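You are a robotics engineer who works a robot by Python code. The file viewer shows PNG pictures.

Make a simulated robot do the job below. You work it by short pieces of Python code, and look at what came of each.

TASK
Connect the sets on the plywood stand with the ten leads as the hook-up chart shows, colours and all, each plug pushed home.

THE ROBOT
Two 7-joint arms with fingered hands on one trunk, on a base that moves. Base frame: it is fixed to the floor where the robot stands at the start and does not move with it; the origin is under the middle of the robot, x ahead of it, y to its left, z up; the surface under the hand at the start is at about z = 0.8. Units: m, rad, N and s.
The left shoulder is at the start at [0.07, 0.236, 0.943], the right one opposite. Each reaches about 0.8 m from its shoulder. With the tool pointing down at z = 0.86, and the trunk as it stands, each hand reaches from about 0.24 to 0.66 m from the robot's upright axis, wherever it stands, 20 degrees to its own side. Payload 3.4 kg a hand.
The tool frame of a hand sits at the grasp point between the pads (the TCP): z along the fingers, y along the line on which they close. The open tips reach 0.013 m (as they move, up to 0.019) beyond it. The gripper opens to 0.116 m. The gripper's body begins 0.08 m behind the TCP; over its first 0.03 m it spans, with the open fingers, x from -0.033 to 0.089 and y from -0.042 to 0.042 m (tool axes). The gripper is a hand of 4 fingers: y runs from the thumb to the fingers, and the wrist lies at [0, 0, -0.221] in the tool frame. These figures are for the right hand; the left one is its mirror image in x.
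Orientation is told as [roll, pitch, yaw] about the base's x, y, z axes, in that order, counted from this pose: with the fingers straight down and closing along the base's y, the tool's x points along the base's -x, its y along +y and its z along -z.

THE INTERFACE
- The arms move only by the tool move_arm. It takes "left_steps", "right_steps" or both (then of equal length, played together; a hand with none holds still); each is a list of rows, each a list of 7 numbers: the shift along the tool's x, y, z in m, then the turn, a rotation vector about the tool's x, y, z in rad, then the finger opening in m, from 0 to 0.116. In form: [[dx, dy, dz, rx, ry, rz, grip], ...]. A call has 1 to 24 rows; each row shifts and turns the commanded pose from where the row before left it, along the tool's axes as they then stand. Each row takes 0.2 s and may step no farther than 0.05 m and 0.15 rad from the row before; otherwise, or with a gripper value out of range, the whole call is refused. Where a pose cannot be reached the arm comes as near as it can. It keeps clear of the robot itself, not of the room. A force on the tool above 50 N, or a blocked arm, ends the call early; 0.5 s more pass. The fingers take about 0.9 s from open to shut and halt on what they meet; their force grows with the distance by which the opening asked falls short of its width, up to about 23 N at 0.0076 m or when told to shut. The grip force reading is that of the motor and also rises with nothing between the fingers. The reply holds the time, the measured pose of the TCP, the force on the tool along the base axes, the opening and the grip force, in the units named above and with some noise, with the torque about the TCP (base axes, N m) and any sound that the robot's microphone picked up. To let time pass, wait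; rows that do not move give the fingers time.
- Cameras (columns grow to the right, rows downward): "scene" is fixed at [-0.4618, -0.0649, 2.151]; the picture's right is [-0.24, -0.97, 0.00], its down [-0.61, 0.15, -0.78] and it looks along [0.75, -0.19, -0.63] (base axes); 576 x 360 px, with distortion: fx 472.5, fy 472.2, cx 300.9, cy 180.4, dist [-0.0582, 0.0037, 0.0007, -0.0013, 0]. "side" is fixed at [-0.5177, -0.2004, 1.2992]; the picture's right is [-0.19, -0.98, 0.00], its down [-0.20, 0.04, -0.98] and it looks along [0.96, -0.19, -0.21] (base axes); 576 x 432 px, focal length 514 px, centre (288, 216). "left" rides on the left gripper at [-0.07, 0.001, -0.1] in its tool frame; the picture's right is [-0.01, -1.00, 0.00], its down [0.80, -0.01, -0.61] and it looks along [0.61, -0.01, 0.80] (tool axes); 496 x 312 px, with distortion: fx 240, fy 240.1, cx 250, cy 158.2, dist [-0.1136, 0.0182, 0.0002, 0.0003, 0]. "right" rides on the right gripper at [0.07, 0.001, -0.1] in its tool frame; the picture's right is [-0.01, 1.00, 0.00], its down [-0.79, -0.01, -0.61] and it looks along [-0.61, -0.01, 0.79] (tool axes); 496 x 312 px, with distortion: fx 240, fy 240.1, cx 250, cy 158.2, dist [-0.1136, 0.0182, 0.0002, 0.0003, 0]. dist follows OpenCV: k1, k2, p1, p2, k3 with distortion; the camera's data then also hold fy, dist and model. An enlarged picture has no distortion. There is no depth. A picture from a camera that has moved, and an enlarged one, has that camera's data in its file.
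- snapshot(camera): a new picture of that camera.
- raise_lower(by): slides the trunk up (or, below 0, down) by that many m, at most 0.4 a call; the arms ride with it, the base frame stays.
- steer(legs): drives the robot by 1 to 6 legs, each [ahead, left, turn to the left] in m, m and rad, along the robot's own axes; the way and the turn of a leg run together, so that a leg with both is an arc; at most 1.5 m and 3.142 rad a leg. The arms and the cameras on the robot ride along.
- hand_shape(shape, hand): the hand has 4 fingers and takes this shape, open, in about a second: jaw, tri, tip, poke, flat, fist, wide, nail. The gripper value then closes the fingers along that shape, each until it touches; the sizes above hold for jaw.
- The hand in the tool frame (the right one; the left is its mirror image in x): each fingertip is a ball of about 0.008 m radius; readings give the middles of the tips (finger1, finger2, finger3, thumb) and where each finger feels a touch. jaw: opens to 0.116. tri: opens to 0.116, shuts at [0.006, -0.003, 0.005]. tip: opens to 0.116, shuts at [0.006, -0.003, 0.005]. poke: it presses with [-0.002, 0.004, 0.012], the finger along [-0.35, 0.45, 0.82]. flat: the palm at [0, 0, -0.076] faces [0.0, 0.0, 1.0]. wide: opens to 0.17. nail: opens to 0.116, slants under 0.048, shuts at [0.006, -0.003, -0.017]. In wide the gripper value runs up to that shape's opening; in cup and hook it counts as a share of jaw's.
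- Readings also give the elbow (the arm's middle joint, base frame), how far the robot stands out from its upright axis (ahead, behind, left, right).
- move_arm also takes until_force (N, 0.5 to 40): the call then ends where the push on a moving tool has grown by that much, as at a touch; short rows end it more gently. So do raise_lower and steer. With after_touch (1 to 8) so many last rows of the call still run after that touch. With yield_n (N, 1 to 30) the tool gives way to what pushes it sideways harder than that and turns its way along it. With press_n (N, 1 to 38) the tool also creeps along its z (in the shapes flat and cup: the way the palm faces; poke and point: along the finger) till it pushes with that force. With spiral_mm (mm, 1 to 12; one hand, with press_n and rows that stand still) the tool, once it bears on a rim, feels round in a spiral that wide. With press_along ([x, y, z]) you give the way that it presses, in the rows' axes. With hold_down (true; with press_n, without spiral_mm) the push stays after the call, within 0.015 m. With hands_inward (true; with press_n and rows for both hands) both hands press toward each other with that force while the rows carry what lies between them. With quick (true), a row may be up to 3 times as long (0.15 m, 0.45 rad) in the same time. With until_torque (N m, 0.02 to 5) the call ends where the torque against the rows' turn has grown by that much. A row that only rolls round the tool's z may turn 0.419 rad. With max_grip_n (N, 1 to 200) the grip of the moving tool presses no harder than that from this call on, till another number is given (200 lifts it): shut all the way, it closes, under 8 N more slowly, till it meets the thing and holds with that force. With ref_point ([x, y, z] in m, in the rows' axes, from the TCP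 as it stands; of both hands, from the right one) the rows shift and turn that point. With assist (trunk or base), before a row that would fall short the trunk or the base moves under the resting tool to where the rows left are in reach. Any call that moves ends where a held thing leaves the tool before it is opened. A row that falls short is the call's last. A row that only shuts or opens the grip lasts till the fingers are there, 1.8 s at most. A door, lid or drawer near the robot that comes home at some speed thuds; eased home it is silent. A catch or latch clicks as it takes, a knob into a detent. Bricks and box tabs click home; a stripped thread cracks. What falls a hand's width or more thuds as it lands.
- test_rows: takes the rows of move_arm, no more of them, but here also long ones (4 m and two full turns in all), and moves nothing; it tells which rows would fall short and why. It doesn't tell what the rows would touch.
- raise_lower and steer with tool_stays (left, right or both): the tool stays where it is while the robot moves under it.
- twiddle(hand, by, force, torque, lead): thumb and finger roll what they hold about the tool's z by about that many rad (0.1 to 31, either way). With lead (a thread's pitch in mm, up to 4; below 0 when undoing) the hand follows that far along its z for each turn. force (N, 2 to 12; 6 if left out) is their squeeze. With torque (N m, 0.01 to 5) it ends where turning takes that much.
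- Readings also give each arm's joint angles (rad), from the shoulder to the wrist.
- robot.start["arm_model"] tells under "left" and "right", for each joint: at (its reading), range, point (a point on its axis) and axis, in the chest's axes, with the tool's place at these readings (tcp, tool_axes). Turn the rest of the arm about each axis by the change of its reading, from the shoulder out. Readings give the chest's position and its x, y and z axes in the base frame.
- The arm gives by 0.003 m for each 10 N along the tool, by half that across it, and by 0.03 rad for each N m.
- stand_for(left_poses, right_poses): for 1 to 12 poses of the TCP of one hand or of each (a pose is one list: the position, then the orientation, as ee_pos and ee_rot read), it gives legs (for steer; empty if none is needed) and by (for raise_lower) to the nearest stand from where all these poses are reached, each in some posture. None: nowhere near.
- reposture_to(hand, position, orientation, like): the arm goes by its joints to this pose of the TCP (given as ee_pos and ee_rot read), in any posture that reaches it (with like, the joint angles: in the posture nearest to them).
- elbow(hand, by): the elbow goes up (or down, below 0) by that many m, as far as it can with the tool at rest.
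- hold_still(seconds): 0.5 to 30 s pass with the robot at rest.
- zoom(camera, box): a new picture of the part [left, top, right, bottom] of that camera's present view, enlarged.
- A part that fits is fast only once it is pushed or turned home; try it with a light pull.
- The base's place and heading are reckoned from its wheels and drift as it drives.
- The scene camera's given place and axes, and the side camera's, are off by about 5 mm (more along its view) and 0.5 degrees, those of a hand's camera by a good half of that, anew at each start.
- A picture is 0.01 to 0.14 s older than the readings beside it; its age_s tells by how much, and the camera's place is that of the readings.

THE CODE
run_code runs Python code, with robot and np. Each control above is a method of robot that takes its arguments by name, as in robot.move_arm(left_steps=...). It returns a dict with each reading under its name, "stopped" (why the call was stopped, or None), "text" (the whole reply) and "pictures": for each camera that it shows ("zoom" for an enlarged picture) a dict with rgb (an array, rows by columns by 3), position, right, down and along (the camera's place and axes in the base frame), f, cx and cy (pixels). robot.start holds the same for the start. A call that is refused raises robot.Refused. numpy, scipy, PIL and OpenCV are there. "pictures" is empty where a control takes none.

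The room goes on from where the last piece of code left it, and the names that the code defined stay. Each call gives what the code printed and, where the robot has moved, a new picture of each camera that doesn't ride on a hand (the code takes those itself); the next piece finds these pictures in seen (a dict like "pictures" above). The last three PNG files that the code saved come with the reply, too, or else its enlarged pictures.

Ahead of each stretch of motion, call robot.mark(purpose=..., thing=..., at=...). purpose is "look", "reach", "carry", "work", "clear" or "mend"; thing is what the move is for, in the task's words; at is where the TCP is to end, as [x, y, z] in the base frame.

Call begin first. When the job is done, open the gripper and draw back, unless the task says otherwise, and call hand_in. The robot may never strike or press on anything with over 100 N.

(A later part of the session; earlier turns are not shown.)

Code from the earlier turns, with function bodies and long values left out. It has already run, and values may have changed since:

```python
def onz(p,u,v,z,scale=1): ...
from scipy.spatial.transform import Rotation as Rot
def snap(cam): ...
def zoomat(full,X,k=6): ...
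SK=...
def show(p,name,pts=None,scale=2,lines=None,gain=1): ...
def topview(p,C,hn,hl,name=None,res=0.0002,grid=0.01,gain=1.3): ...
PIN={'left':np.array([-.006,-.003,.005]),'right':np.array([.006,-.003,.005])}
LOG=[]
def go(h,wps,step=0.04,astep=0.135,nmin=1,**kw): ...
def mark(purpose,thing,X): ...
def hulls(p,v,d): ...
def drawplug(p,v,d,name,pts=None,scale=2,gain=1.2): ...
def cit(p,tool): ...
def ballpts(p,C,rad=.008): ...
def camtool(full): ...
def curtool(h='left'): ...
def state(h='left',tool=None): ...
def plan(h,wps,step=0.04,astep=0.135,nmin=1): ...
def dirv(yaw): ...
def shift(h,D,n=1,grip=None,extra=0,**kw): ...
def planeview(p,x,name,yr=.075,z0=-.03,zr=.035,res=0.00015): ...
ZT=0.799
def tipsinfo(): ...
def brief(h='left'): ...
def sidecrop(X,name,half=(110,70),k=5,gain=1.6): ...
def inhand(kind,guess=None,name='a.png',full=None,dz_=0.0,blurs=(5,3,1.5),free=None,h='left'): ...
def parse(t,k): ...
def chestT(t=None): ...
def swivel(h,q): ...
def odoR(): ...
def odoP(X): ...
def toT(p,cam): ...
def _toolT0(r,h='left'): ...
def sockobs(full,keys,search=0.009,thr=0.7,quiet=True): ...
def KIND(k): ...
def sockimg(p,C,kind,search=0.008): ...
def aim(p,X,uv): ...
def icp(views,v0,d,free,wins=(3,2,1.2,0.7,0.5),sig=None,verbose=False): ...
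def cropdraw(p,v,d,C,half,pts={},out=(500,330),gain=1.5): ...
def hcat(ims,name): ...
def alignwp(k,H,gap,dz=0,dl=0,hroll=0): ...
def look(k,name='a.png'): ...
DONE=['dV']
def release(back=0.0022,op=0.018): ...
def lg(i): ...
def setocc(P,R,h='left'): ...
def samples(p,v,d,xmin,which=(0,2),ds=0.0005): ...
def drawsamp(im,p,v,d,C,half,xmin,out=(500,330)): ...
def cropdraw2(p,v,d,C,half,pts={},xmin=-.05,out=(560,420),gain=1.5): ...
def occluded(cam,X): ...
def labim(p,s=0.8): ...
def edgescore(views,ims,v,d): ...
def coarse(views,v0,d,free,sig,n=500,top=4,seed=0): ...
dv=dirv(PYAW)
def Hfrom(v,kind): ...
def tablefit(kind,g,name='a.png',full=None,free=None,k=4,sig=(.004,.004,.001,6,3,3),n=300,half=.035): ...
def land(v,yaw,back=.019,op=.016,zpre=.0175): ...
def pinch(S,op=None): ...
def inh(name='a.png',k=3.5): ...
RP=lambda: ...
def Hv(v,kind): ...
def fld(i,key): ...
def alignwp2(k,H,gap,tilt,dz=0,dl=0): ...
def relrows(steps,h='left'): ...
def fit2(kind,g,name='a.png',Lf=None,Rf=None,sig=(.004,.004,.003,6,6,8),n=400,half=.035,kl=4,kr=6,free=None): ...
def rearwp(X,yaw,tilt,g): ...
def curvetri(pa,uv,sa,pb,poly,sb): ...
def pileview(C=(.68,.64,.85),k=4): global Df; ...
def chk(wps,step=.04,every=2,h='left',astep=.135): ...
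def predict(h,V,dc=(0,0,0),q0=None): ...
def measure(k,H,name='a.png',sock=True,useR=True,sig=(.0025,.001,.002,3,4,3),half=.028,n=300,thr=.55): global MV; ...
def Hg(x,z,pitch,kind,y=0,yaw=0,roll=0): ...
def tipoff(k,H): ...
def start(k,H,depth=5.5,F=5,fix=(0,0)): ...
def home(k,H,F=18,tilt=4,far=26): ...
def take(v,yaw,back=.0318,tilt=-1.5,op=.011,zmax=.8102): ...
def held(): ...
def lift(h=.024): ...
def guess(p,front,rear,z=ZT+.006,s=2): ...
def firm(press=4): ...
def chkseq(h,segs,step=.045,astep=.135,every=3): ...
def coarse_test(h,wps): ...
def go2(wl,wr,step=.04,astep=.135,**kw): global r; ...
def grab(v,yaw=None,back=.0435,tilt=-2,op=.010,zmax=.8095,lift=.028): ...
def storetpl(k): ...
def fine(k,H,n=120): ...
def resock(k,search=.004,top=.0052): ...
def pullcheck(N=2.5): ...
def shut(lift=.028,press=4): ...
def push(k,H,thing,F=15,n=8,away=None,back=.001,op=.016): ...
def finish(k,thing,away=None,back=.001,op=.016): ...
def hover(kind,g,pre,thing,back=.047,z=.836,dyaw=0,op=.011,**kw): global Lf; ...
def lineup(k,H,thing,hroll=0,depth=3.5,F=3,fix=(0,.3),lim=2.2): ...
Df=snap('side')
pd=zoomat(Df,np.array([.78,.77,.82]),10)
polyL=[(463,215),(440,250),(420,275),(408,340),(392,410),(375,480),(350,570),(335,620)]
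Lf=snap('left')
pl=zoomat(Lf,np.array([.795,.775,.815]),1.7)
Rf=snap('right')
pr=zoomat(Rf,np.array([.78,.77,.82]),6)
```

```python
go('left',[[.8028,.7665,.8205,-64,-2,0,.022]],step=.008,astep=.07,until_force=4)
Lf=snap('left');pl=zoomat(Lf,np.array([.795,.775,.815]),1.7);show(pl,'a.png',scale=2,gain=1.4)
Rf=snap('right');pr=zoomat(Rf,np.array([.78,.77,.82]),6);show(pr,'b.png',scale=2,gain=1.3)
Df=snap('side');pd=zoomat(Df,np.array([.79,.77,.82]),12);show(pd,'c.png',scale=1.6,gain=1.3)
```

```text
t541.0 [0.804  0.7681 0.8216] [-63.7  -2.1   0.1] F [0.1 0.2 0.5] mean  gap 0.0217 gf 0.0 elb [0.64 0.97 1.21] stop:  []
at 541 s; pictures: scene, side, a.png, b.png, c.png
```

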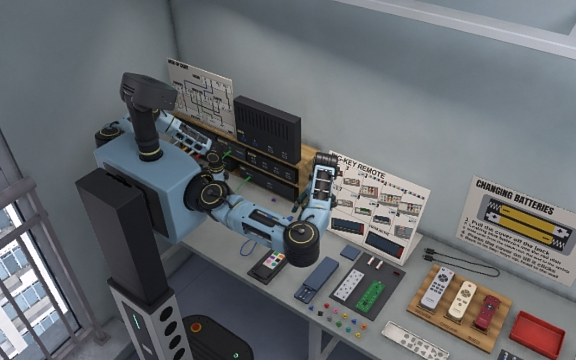

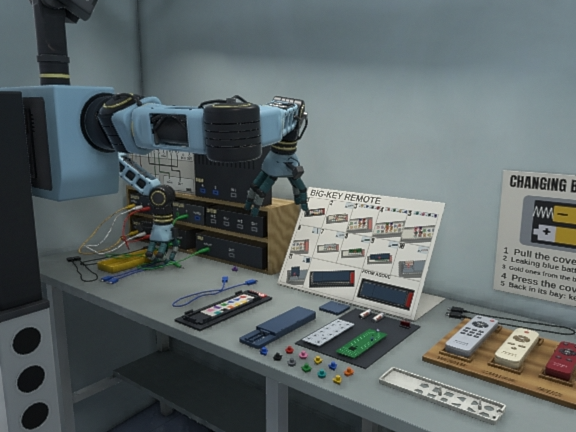

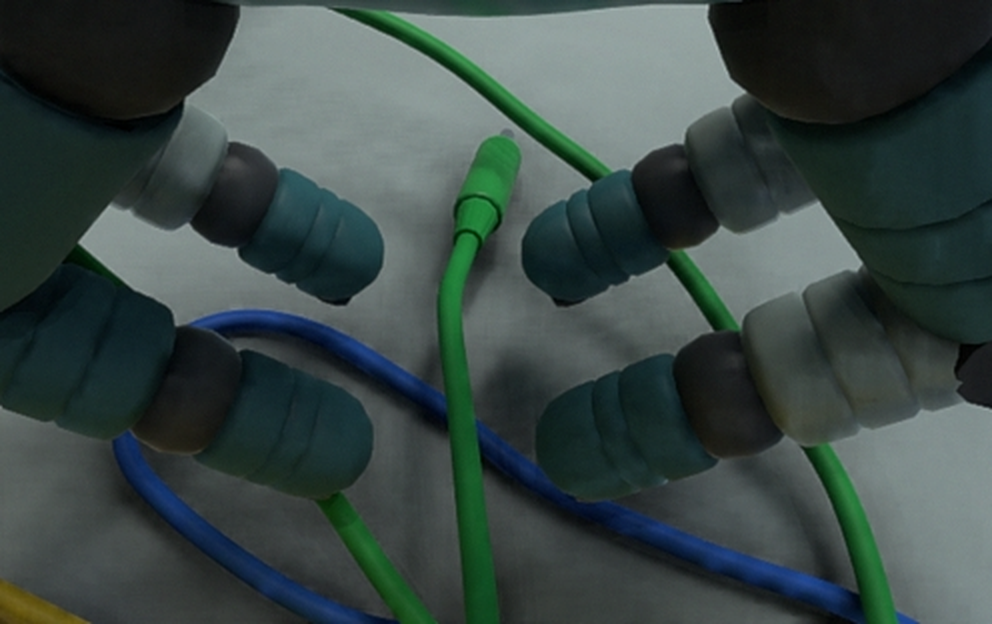

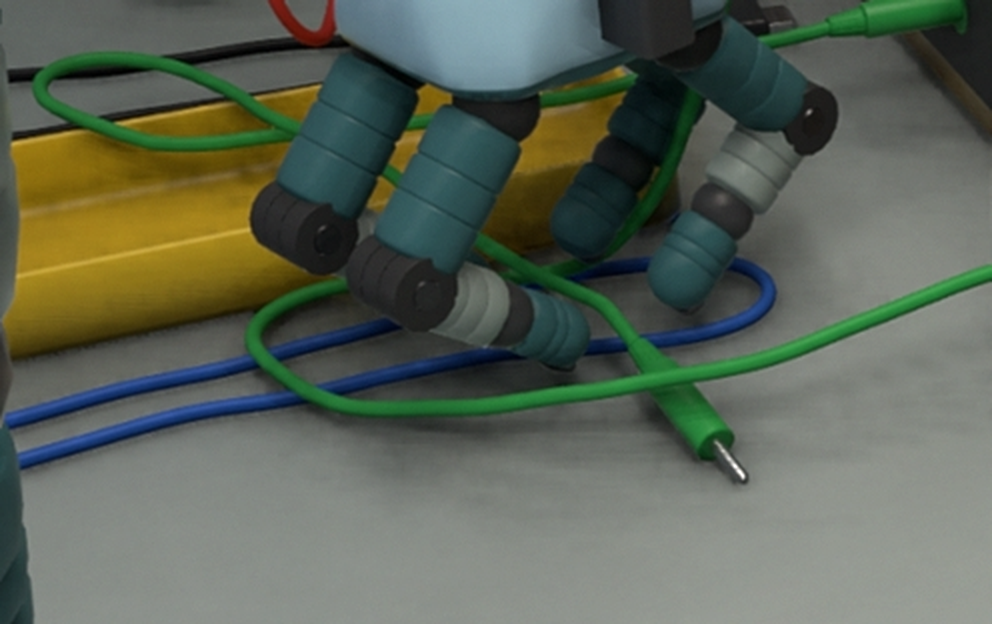

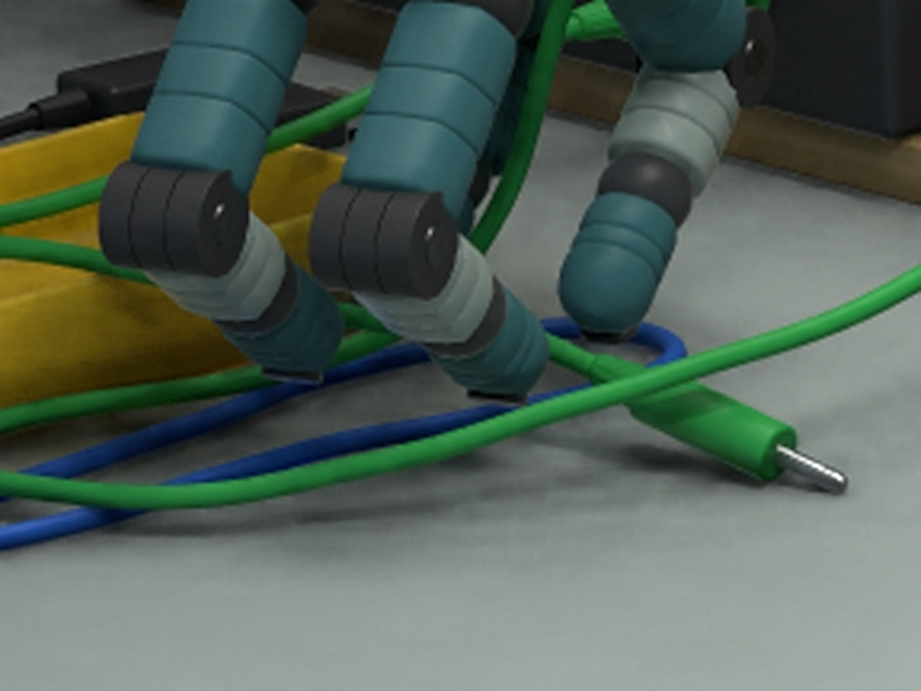

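```python
shift('left',[-.0005,-.0003,-.0018],n=1,grip=.016,quiet=True)
shift('left',[0,0,0],n=1,grip=0,max_grip_n=22,extra=2);tipsinfo()
Lf=snap('left');pl=zoomat(Lf,np.array([.795,.775,.815]),1.7);show(pl,'a.png',scale=2,gain=1.4)
Rf=snap('right');pr=zoomat(Rf,np.array([.78,.77,.82]),6);show(pr,'b.png',scale=2,gain=1.3)
```

```text
t543.5 [0.8025 0.7669 0.8182] [-63.7  -2.1   0.1] F [0.4 0.2 0. ] mean [0.2 0.2 0.3] gap 0.0 gf 22.3 elb [0.65 0.97 1.21] stop:  []
   tips [[-0.0191, 0.008, -0.0177], [0.0194, 0.0075, -0.0175], [0.0188, -0.0054, -0.0176], [-0.0187, -0.0058, -0.0169]] touch None
at 544 s; pictures: scene, side, a.png, b.png
```

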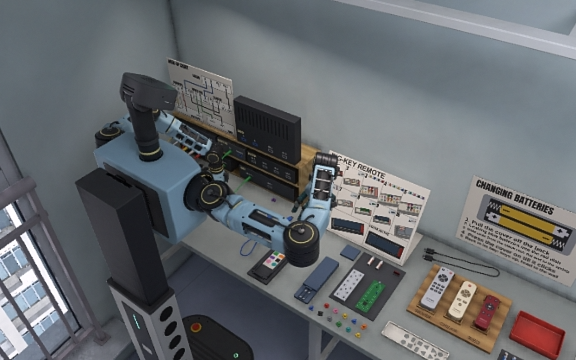

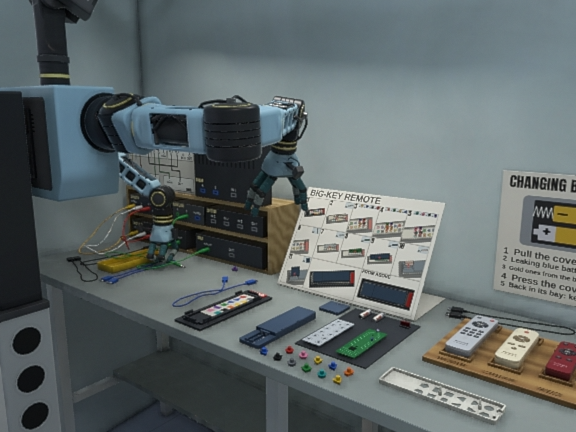

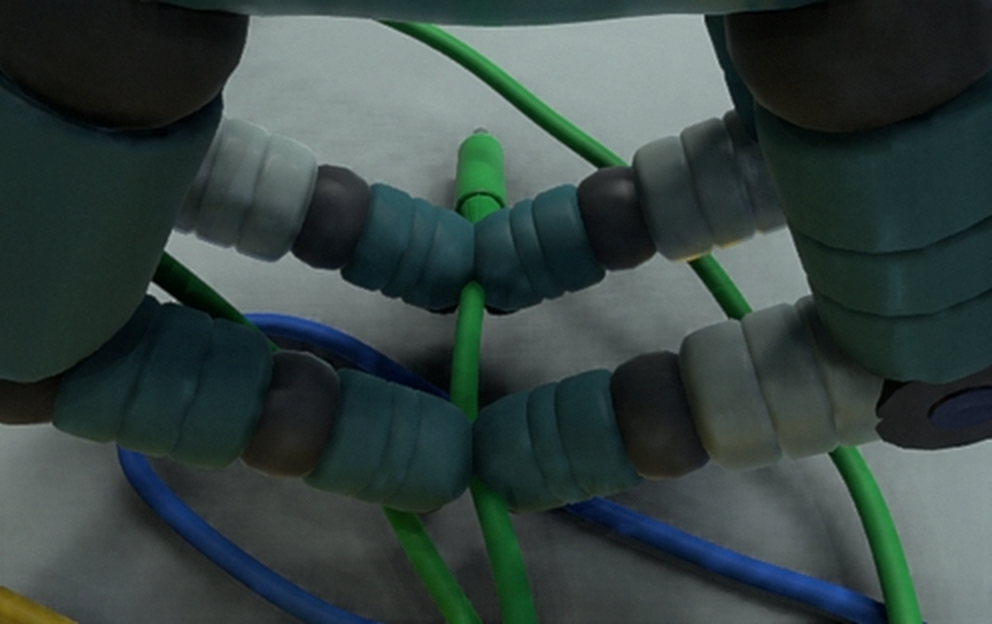

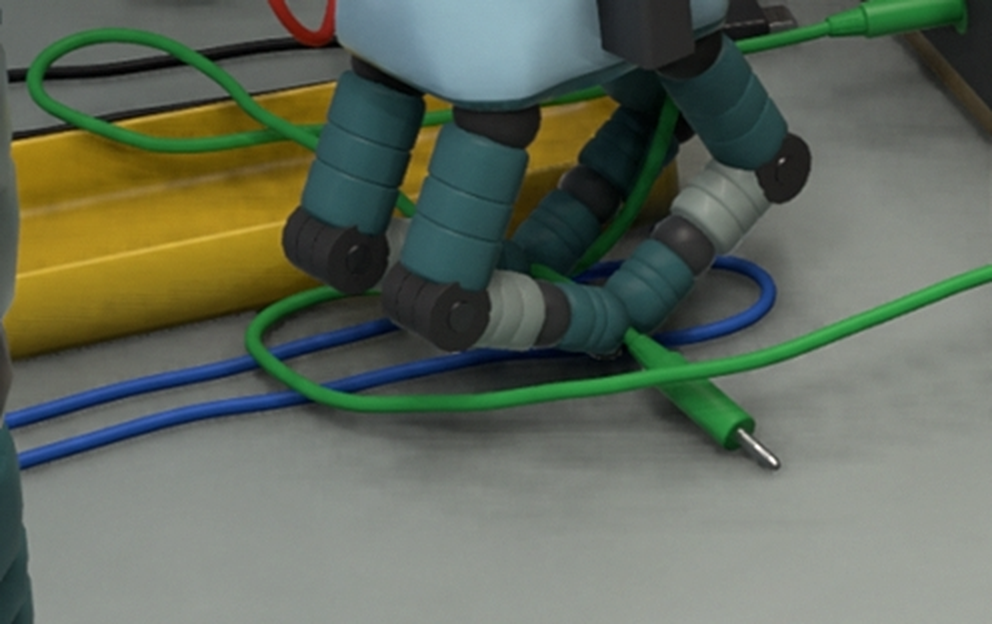

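```python
k='hA';H0=Hg(45,9,-8,'jack',y=1,yaw=-1)
mark('carry','second plug of the other green lead',[.85,.874,.938])
go('left',[[.785,.779,.828,-63,-1,0,0],[.762,.79,.845,-60,0,0,0],[.742,.81,.895,-48,2,0,0]],step=.018)
inh('a.png',2.)
Df=snap('side');show(zoomat(Df,np.array([.76,.8,.86]),4.5),'b.png',scale=1.8,gain=1.3)
H,v=measure(k,H0,sock=False,useR=False,sig=(.002,.003,.003,5,6,3),name='c.png')
```

```text
t545.6 [0.7432 0.8095 0.8957] [-48.5   2.   -0. ] F [-1.1  0.1 -0.9] mean  gap 0.0 gf 22.3 elb [0.57 1.05 1.25] stop:  []
in hand [40.5 -2.6 15.3] [  8.  -30.3   0.3] | world ang [-40.7 -28.3   0. ] | socket-tip (ahead,left,up) [150.9  98.1  58.2] [(28, 0.06, 0.01)] 0.18
at 546 s; pictures: scene, side, a.png, b.png, c.png
```

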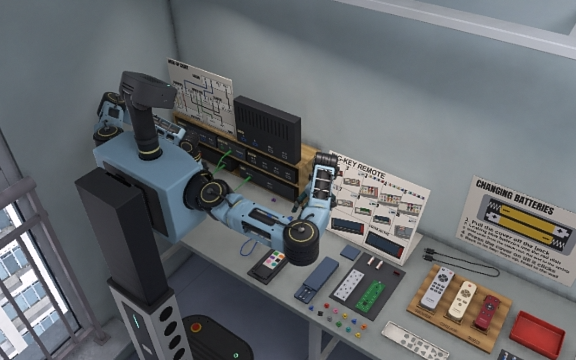

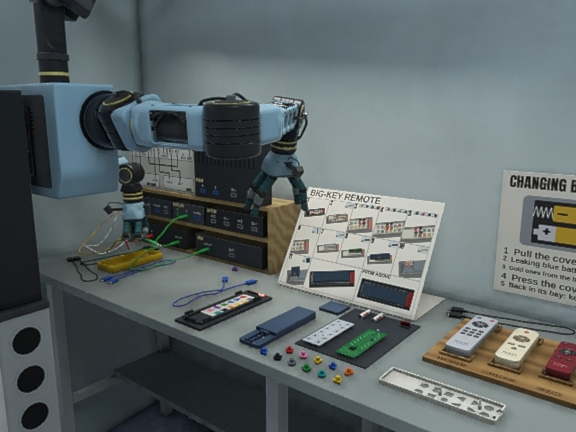

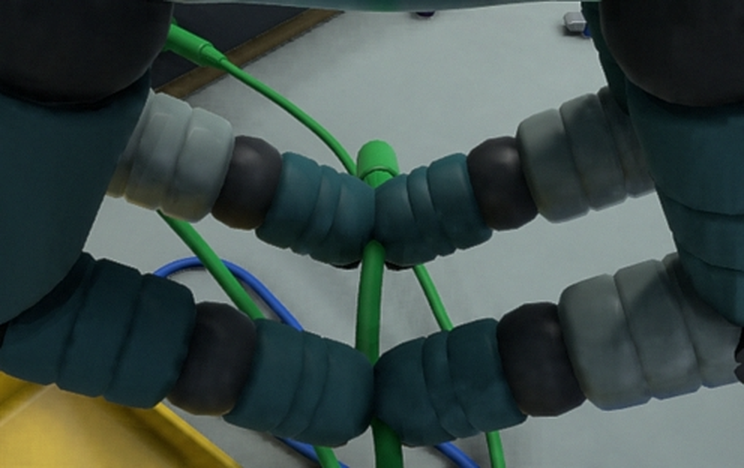

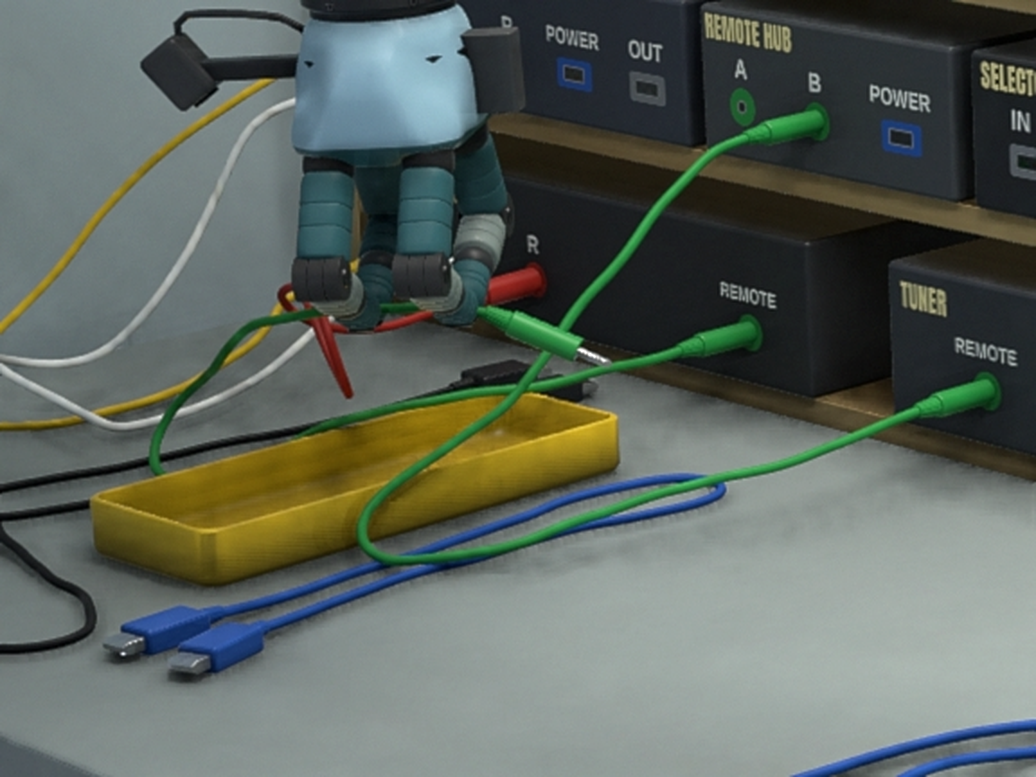

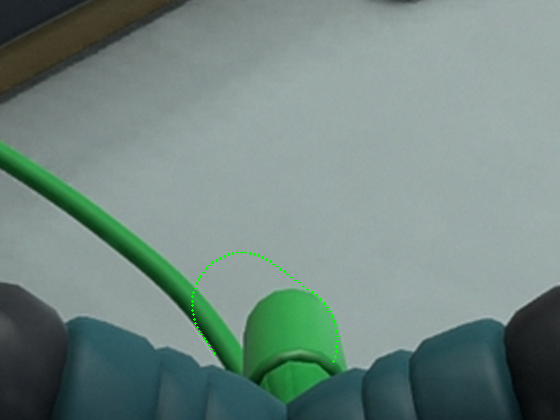

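```python
P,R=curtool();Hq=Hg(42,16,-25,'jack',y=0,yaw=0);e=Rot.from_matrix(R@Hq['R']).as_euler('ZYX',degrees=True);g=np.r_[P+R@Hq['front'],e[0],-e[1],0]
v=fit2('jack',g,name='b.png',sig=(.003,.003,.003,5,5,3),n=500)
H=Hfrom(v,'jack');print(np.round((H['front']-PIN['left'])*1000,1),np.round(Rot.from_matrix(np.diag([1,-1,-1])@H['R']).as_euler('ZYX',degrees=True),1))
w=alignwp(k,H,.02);print(np.round(w,3))
W=[[.75,.86,.94,-25,10,0,0],[.81,.876,.945,w[3],w[4]-3,0,0],w];chk(W,every=3)
```

```text
jack [  0.7698   0.7758   0.8766 -49.1345 -25.0287   0.    ] [(47, 0.14, 0.14), (191, 0.16, 0.11)] 1.43
[42.1  2.4 20.5] [-0.6 27.   0. ]
[ 0.85   0.875  0.933  1.85  26.982  0.     0.   ]
10 every row is in reach
left fingertips at the last pose, as now bent (base frame): [[1.194, -0.053, 0.917], [1.216, -0.078, 0.934], [1.225, -0.07, 0.934], [1.203, -0.045, 0.917]]
[[ 0.74  0.82  0.9   0.57  1.06  1.25  0.    1.55  1.04 -2.09  2.04  1.27 -1.05 -1.3 ]
 [ 0.75  0.86  0.94  0.51  1.09  1.26  0.    1.6   1.28 -2.07  2.17  1.2  -1.03 -1.04]
 [ 0.78  0.87  0.94  0.51  1.09  1.26  0.    1.56  1.28 -2.05  2.18  0.98 -0.98 -0.58]
 [ 0.85  0.87  0.93  0.55  1.07  1.25  0.    1.5   1.1  -2.02  1.96  0.83 -0.88 -0.35]]
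at 546 s; pictures: scene, side, b.png
```

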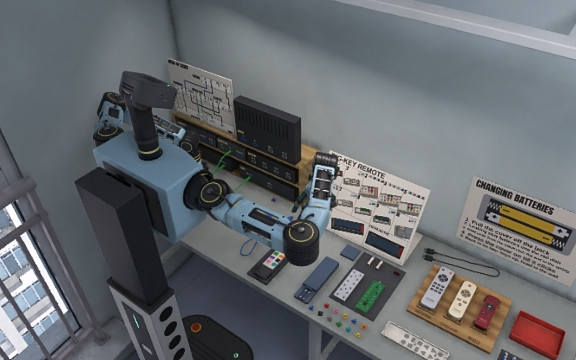

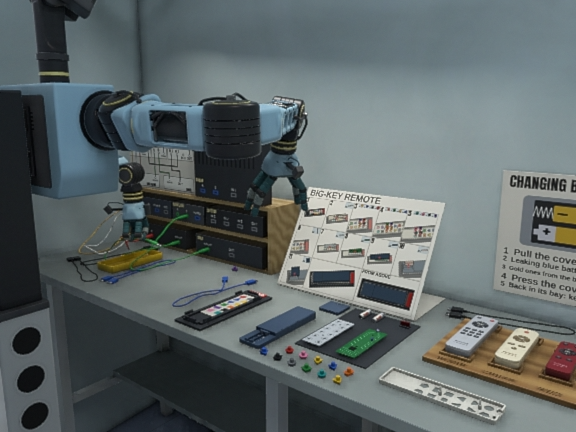

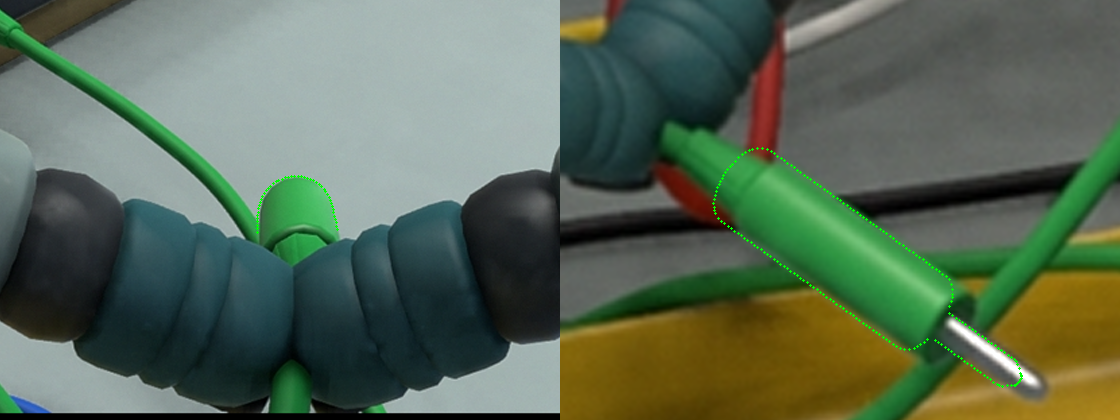

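```python
H0=Hg(43.5,21.5,-27,'jack',y=2.4,yaw=-.6);w=alignwp(k,H0,.022);w[2]-=.004
W=[[.75,.86,.94,-25,10,0,0],[.81,.876,.945,w[3],w[4]-3,0,0],w]
go('left',W,step=.025)
H,v=measure(k,H0,sig=(.0025,.002,.0025,3,4,3));storetpl(k)
```

```text
t548.5 [0.8484 0.8759 0.9299] [ 2.  27.  -0.3] F [-1.  -0.4 -0.4] mean  gap 0.0 gf 22.3 elb [0.55 1.07 1.25] stop:  []
socket off prior by [ 0.6 -0.5  1.5]
right cam socket off (mm) [0.4 3.8] 0.47
in hand [41.5  2.2 20.8] [ -0.9 -26.   -0.1] | world ang [ 1.2  1.  -0. ] | socket-tip (ahead,left,up) [22.3 -2.3  4.8] [(45, 0.2, -0.2), (187, 0.12, 0.07)] 1.44
at 548 s; pictures: scene, side, a.png
```

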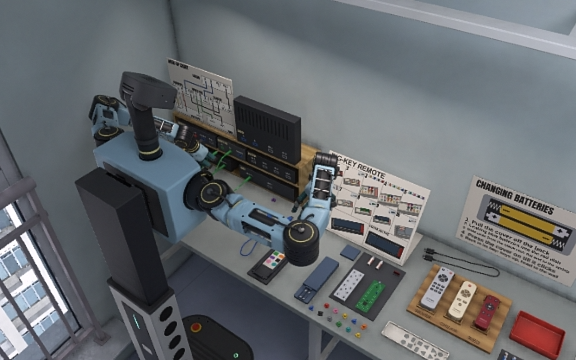

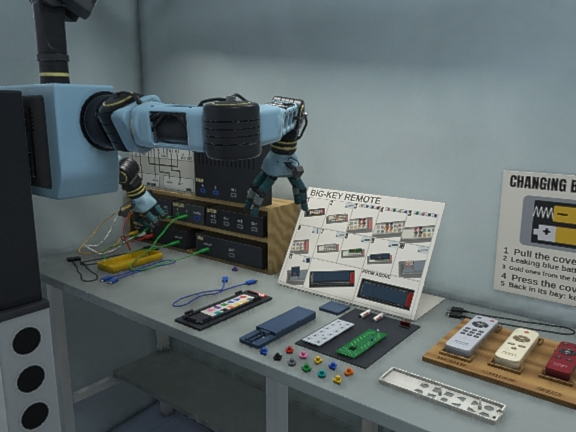

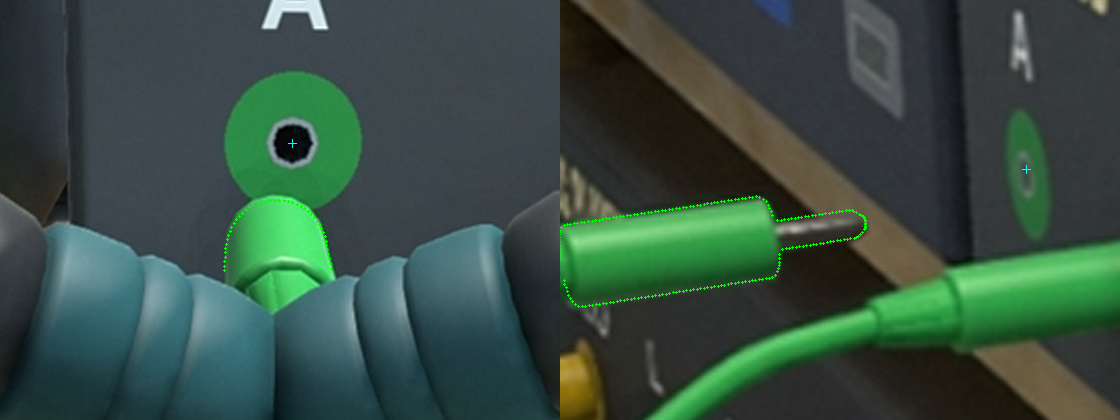

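```python
mark('work','second plug of the other green lead',SK[k]-dv*.047)
go('left',[alignwp(k,H,.004)],step=.008,astep=.05)
H,v=fine(k,H)
```

```text
t549.6 [0.8661 0.873  0.9348] [ 2.1 26.4  0.2] F [ 0.6  0.4 -0.2] mean  gap 0.0 gf 22.2 elb [0.56 1.07 1.25] stop:  []
socket re-found, moved [ 0.1 -0.7  0.4] 0.71
in hand [42.5  1.8 20.3] [  0.1 -27.2   0.3] | world ang [ 2.2 -1.2  0.2] | socket-tip (ahead,left,up) [ 3.6 -0.9  0.8] [(39, 0.22, 0.15), (190, 0.12, 0.03)] 1.3
at 550 s; pictures: scene, side, a.png
```

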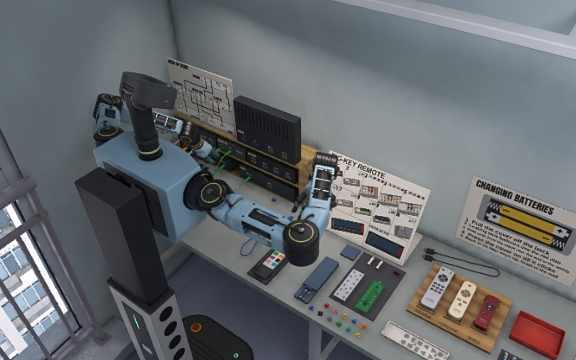

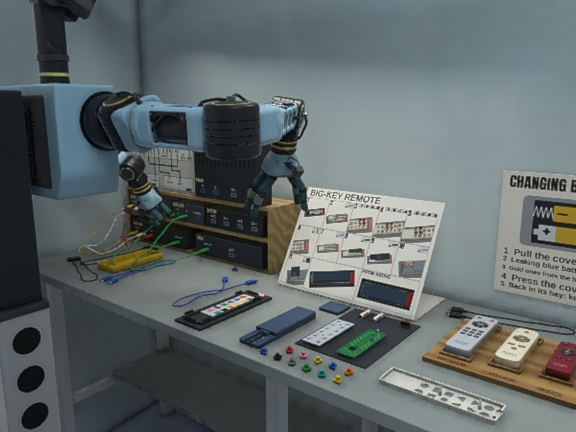

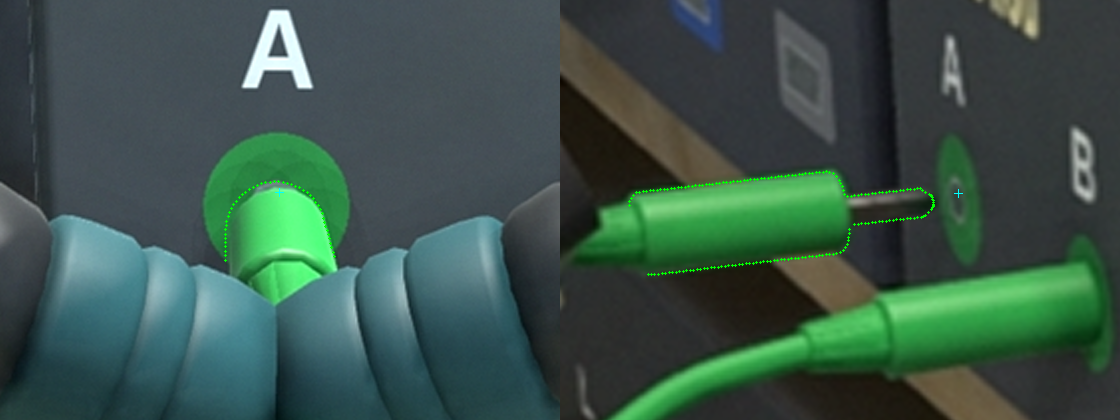

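```python
o=start(k,H,depth=3.5,F=3,fix=(.7,-.6));look(k,'b.png')
```

```text
before start [ 3.6 -0.8  0.8] -1.2
t551.7 [0.873  0.875  0.9355] [ 2.1 26.  -0. ] F [-0.   0.3 -1.1] mean  gap 0.0 gf 21.9 elb [0.56 1.06 1.25] stop:  []
after start [-2.7 -2.2 -0. ] -1.2
   tips [[-0.0191, 0.006, -0.0191], [0.0194, 0.0075, -0.0175], [0.0188, -0.0054, -0.0176], [-0.0191, -0.0045, -0.0178]] touch None
at 552 s; pictures: scene, side, b.png
```

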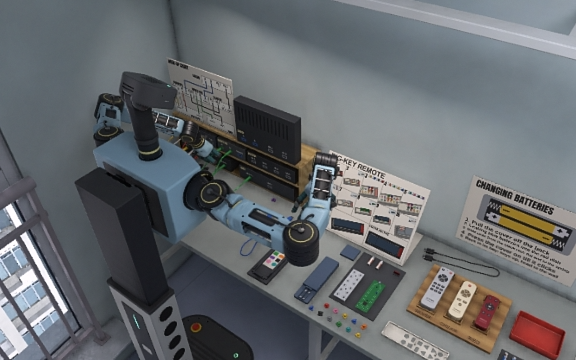

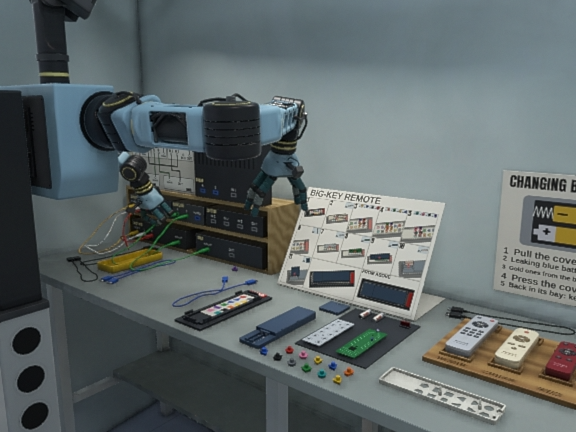

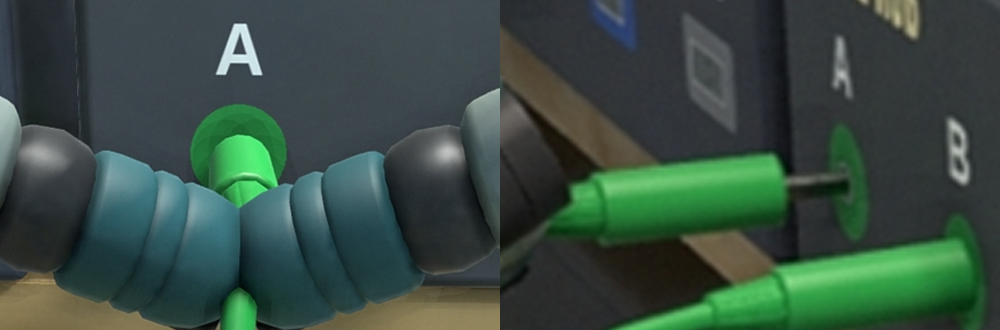

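```python
push(k,H,'second plug of the other green lead',n=9)
Df=snap('side');pd=zoomat(Df,np.array([.72,.98,.82]),4.5);show(pd,'b.png',scale=1.8,gain=1.5)
Rf=snap('right');pr=zoomat(Rf,np.array([.82,.97,.81]),5);show(pr,'a.png',scale=2,gain=1.5)
```

```text
t554.3 [0.8867 0.8755 0.9349] [ 2.  26.4 -0.1] F [-8.9 -0.4  0. ] mean  gap 0.0 gf 22.2 elb [0.57 1.05 1.24] stop: stopped in row 9 (left hand): the force on the tool changed by as much as was asked; the c ['heard: snap']
(array([-16.4559,  -2.3271,   0.2425]), np.float64(-0.8024669666527978))
pull 0.9 N, hand back 3.7 mm []
at 560 s; hardest force stop 65 N; pictures: scene, side, c.png, b.png, a.png
```

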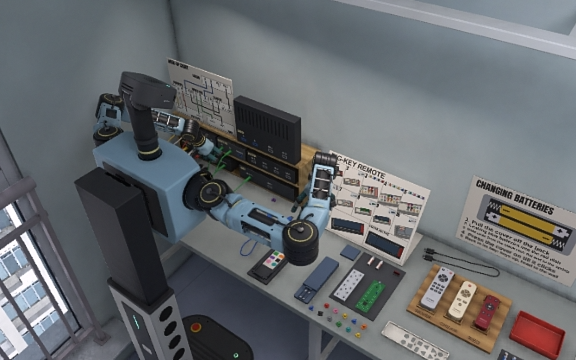

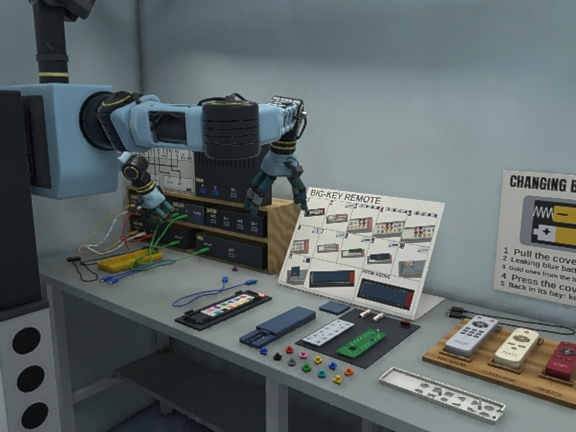

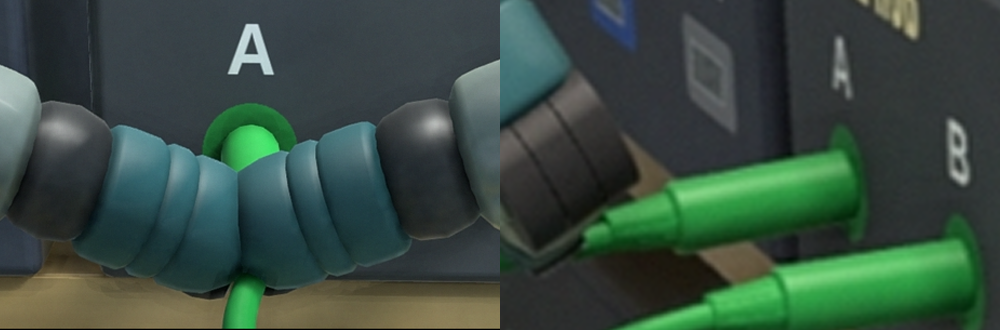

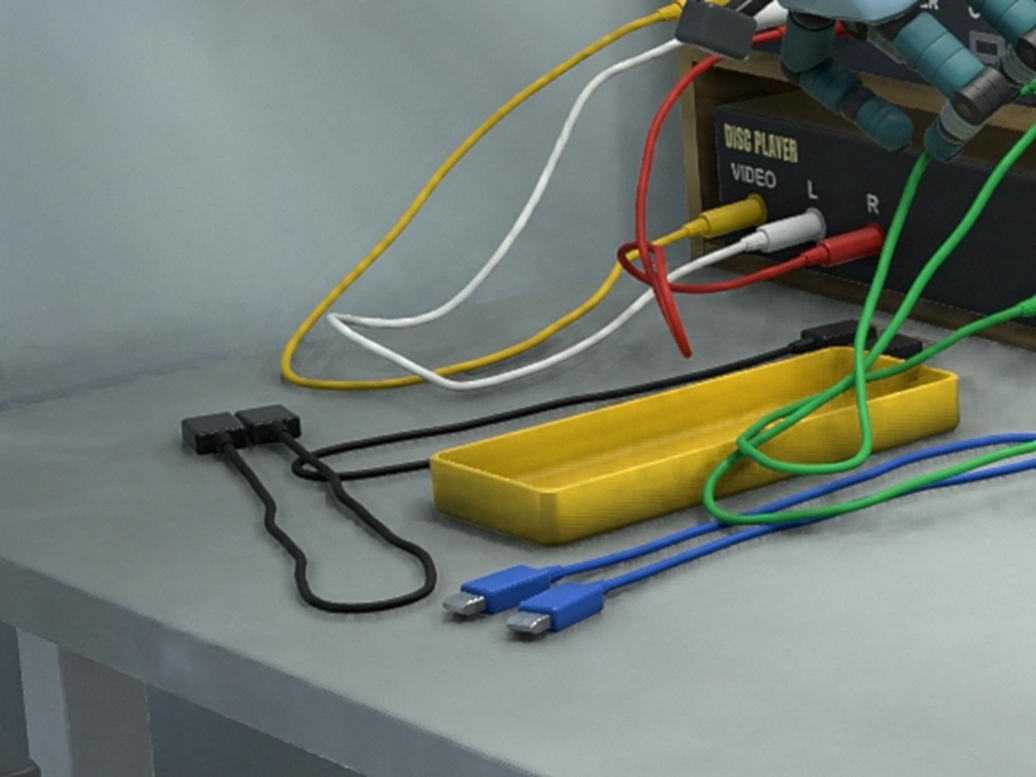

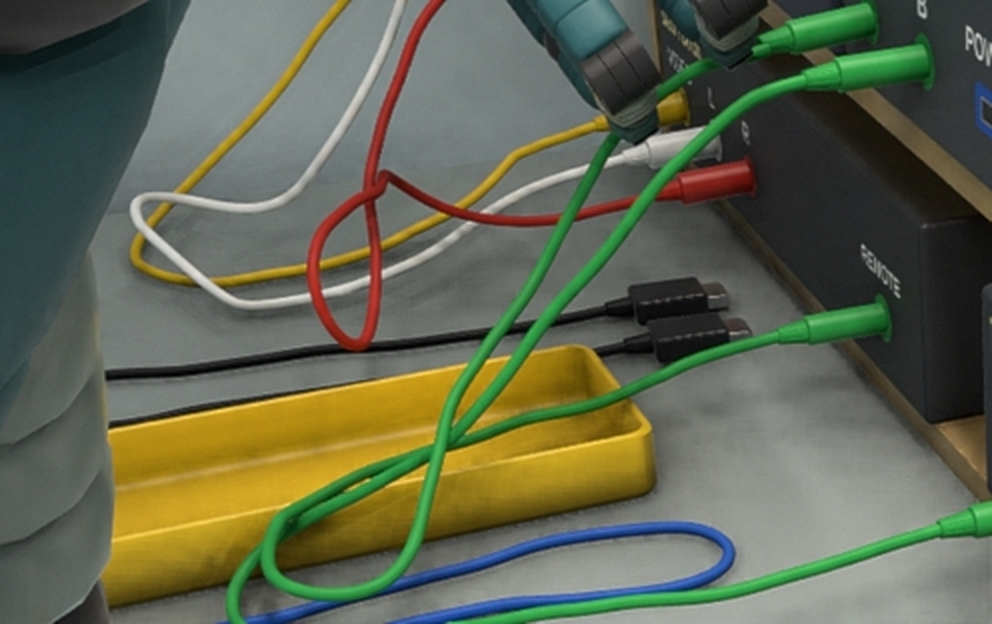

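```python
for t in LOG[-9:]:
    print([l for l in t.split('\n') if l.startswith(('t:','stopped','heard','left_wrist_force','left_mean','left_finger_gap','left_gripper_force','left_ee_pos')) or 'force' in l.split(':')[0] and l.startswith('left')])
print(DONE);brief()
```

```text
['t: 548.5', 'left_ee_pos: [1.2128, -0.0636, 0.9054]', 'left_wrist_force: [-0.9, 0.5, -0.4]', 'left_finger_gap: 0.0', 'left_gripper_force: 22.3']
['t: 549.6', 'left_ee_pos: [1.223, -0.0792, 0.9109]', 'left_wrist_force: [0.7, -0.2, -0.2]', 'left_finger_gap: 0.0', 'left_gripper_force: 22.2']
['t: 551.7', 'left_ee_pos: [1.2263, -0.0841, 0.9122]', 'left_wrist_force: [0.2, 0.2, -1.1]', 'left_finger_gap: 0.0', 'left_gripper_force: 21.9']
['t: 554.3', 'left_ee_pos: [1.237, -0.0943, 0.9116]', 'left_wrist_force: [-6.1, 6.5, 0.0]', 'left_finger_gap: 0.0', 'left_gripper_force: 22.2', 'heard: snap', "stopped in row 9 (left hand): the force on the tool changed by as much as was asked; the commanded pose now lies on the row's line, as far along as the tool got"]
['t: 554.9', 'left_ee_pos: [1.2355, -0.0935, 0.9114]', 'left_wrist_force: [-4.6, 4.2, -0.9]', 'left_finger_gap: 0.0', 'left_gripper_force: 22.1']
['t: 556.4', 'left_ee_pos: [1.2358, -0.0928, 0.9132]', 'left_wrist_force: [0.1, 2.5, 2.5]', 'left_mean force: [0.58, 1.46, 0.42]', 'left_finger_gap: 0.0', 'left_gripper_force: 10.4', 'stopped in row 3 (left hand): the force on the tool passed its limit at 65 N (the readings are from after the stop); the commanded pose is now the measured one']
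['t: 557.6', 'left_ee_pos: [1.2343, -0.0903, 0.9135]', 'left_wrist_force: [0.4, -0.3, 2.0]', 'left_mean force: [0.32, 0.53, 1.74]', 'left_finger_gap: 0.0', 'left_gripper_force: 20.0']
['t: 558.6', 'left_ee_pos: [1.234, -0.0904, 0.9135]', 'left_wrist_force: [1.2, -0.6, 1.9]', 'left_mean force: [1.01, -0.34, 1.82]', 'left_finger_gap: 0.0', 'left_gripper_force: 22.0']
['t: 560.2', 'left_ee_pos: [1.2363, -0.0892, 0.9123]', 'left_wrist_force: [4.9, 4.9, 3.5]', 'left_finger_gap: 0.0167', 'left_gripper_force: 0.1']
['dV', 'cV', 'dR', 'dL', 'cL', 'cR', 'tM', 'hB', 'dM', 'hA']
t560.2 [0.8815 0.8784 0.9357] [ 2.5 26.2 -0.2] F [-0.5  6.9  3.5] mean  gap 0.0167 gf 0.1 elb [0.57 1.06 1.25] stop:  ['stops so far: 1, the hardest at 65 N']
at 560 s; pictures: none, as the robot has not moved
```

```python
Df=snap('side');pd=zoomat(Df,np.array([.72,.98,.82]),4.5)
print(onz(pd,250,417,ZT+.008,1.8),onz(pd,290,437,ZT+.005,1.8),onz(pd,320,468,ZT+.005,1.8),onz(pd,297,467,ZT+.002,1.8))
mark('reach','first black plug',[.648,1.035,.808])
W=[[.876,.886,.958,3,24,0,.016],[.80,.925,.985,22,10,0,.014],[.69,.985,.95,62,0,0,.012],[.648,1.022,.885,76,-2,0,.011],[.645,1.025,.845,77,-2,0,.011]]
chk(W,every=4)
go('left',W,max_grip_n=22)
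Lf=snap('left');show(Lf,'a.png',scale=2.2,gain=1.4)
topview(zoomat(Lf,np.array([.64,1.03,.804]),1.5),np.array([.64,1.03,ZT+.004]),.06,.08,'b.png',res=.00016,gain=1.6)
```

```text
[0.6485 1.0619 0.807 ] [0.6495 1.0323 0.804 ] [0.6355 0.9834 0.804 ] [0.6351 1.0009 0.801 ]
14 every row is in reach
left fingertips at the last pose, as now bent (base frame): [[1.174, 0.145, 0.846], [1.208, 0.163, 0.847], [1.193, 0.191, 0.845], [1.16, 0.174, 0.846]]
[[ 0.88  0.88  0.95  0.56  1.06  1.25  0.    1.54  1.05 -1.97  1.86  1.02 -0.92 -0.5 ]
 [ 0.79  0.93  0.98  0.51  1.09  1.27  0.    1.66  1.27 -1.95  2.04  1.31 -1.25 -0.32]
 [ 0.71  0.97  0.96  0.45  1.11  1.26  0.    1.63  1.5  -1.98  2.15  1.35 -1.28  0.04]
 [ 0.65  1.02  0.86  0.42  1.11  1.25  0.    1.47  1.6  -2.16  2.03  1.26 -0.95  0.26]]
t563.8 [0.6488 1.0283 0.8444] [76.5 -1.9  0.2] F [ 0.3 -0.6  0.2] mean  gap 0.011 gf 0.0 elb [0.43 1.11 1.25] stop:  ['stops so far: 1, the hardest at 65 N']
at 564 s; pictures: scene, side, a.png, b.png
```

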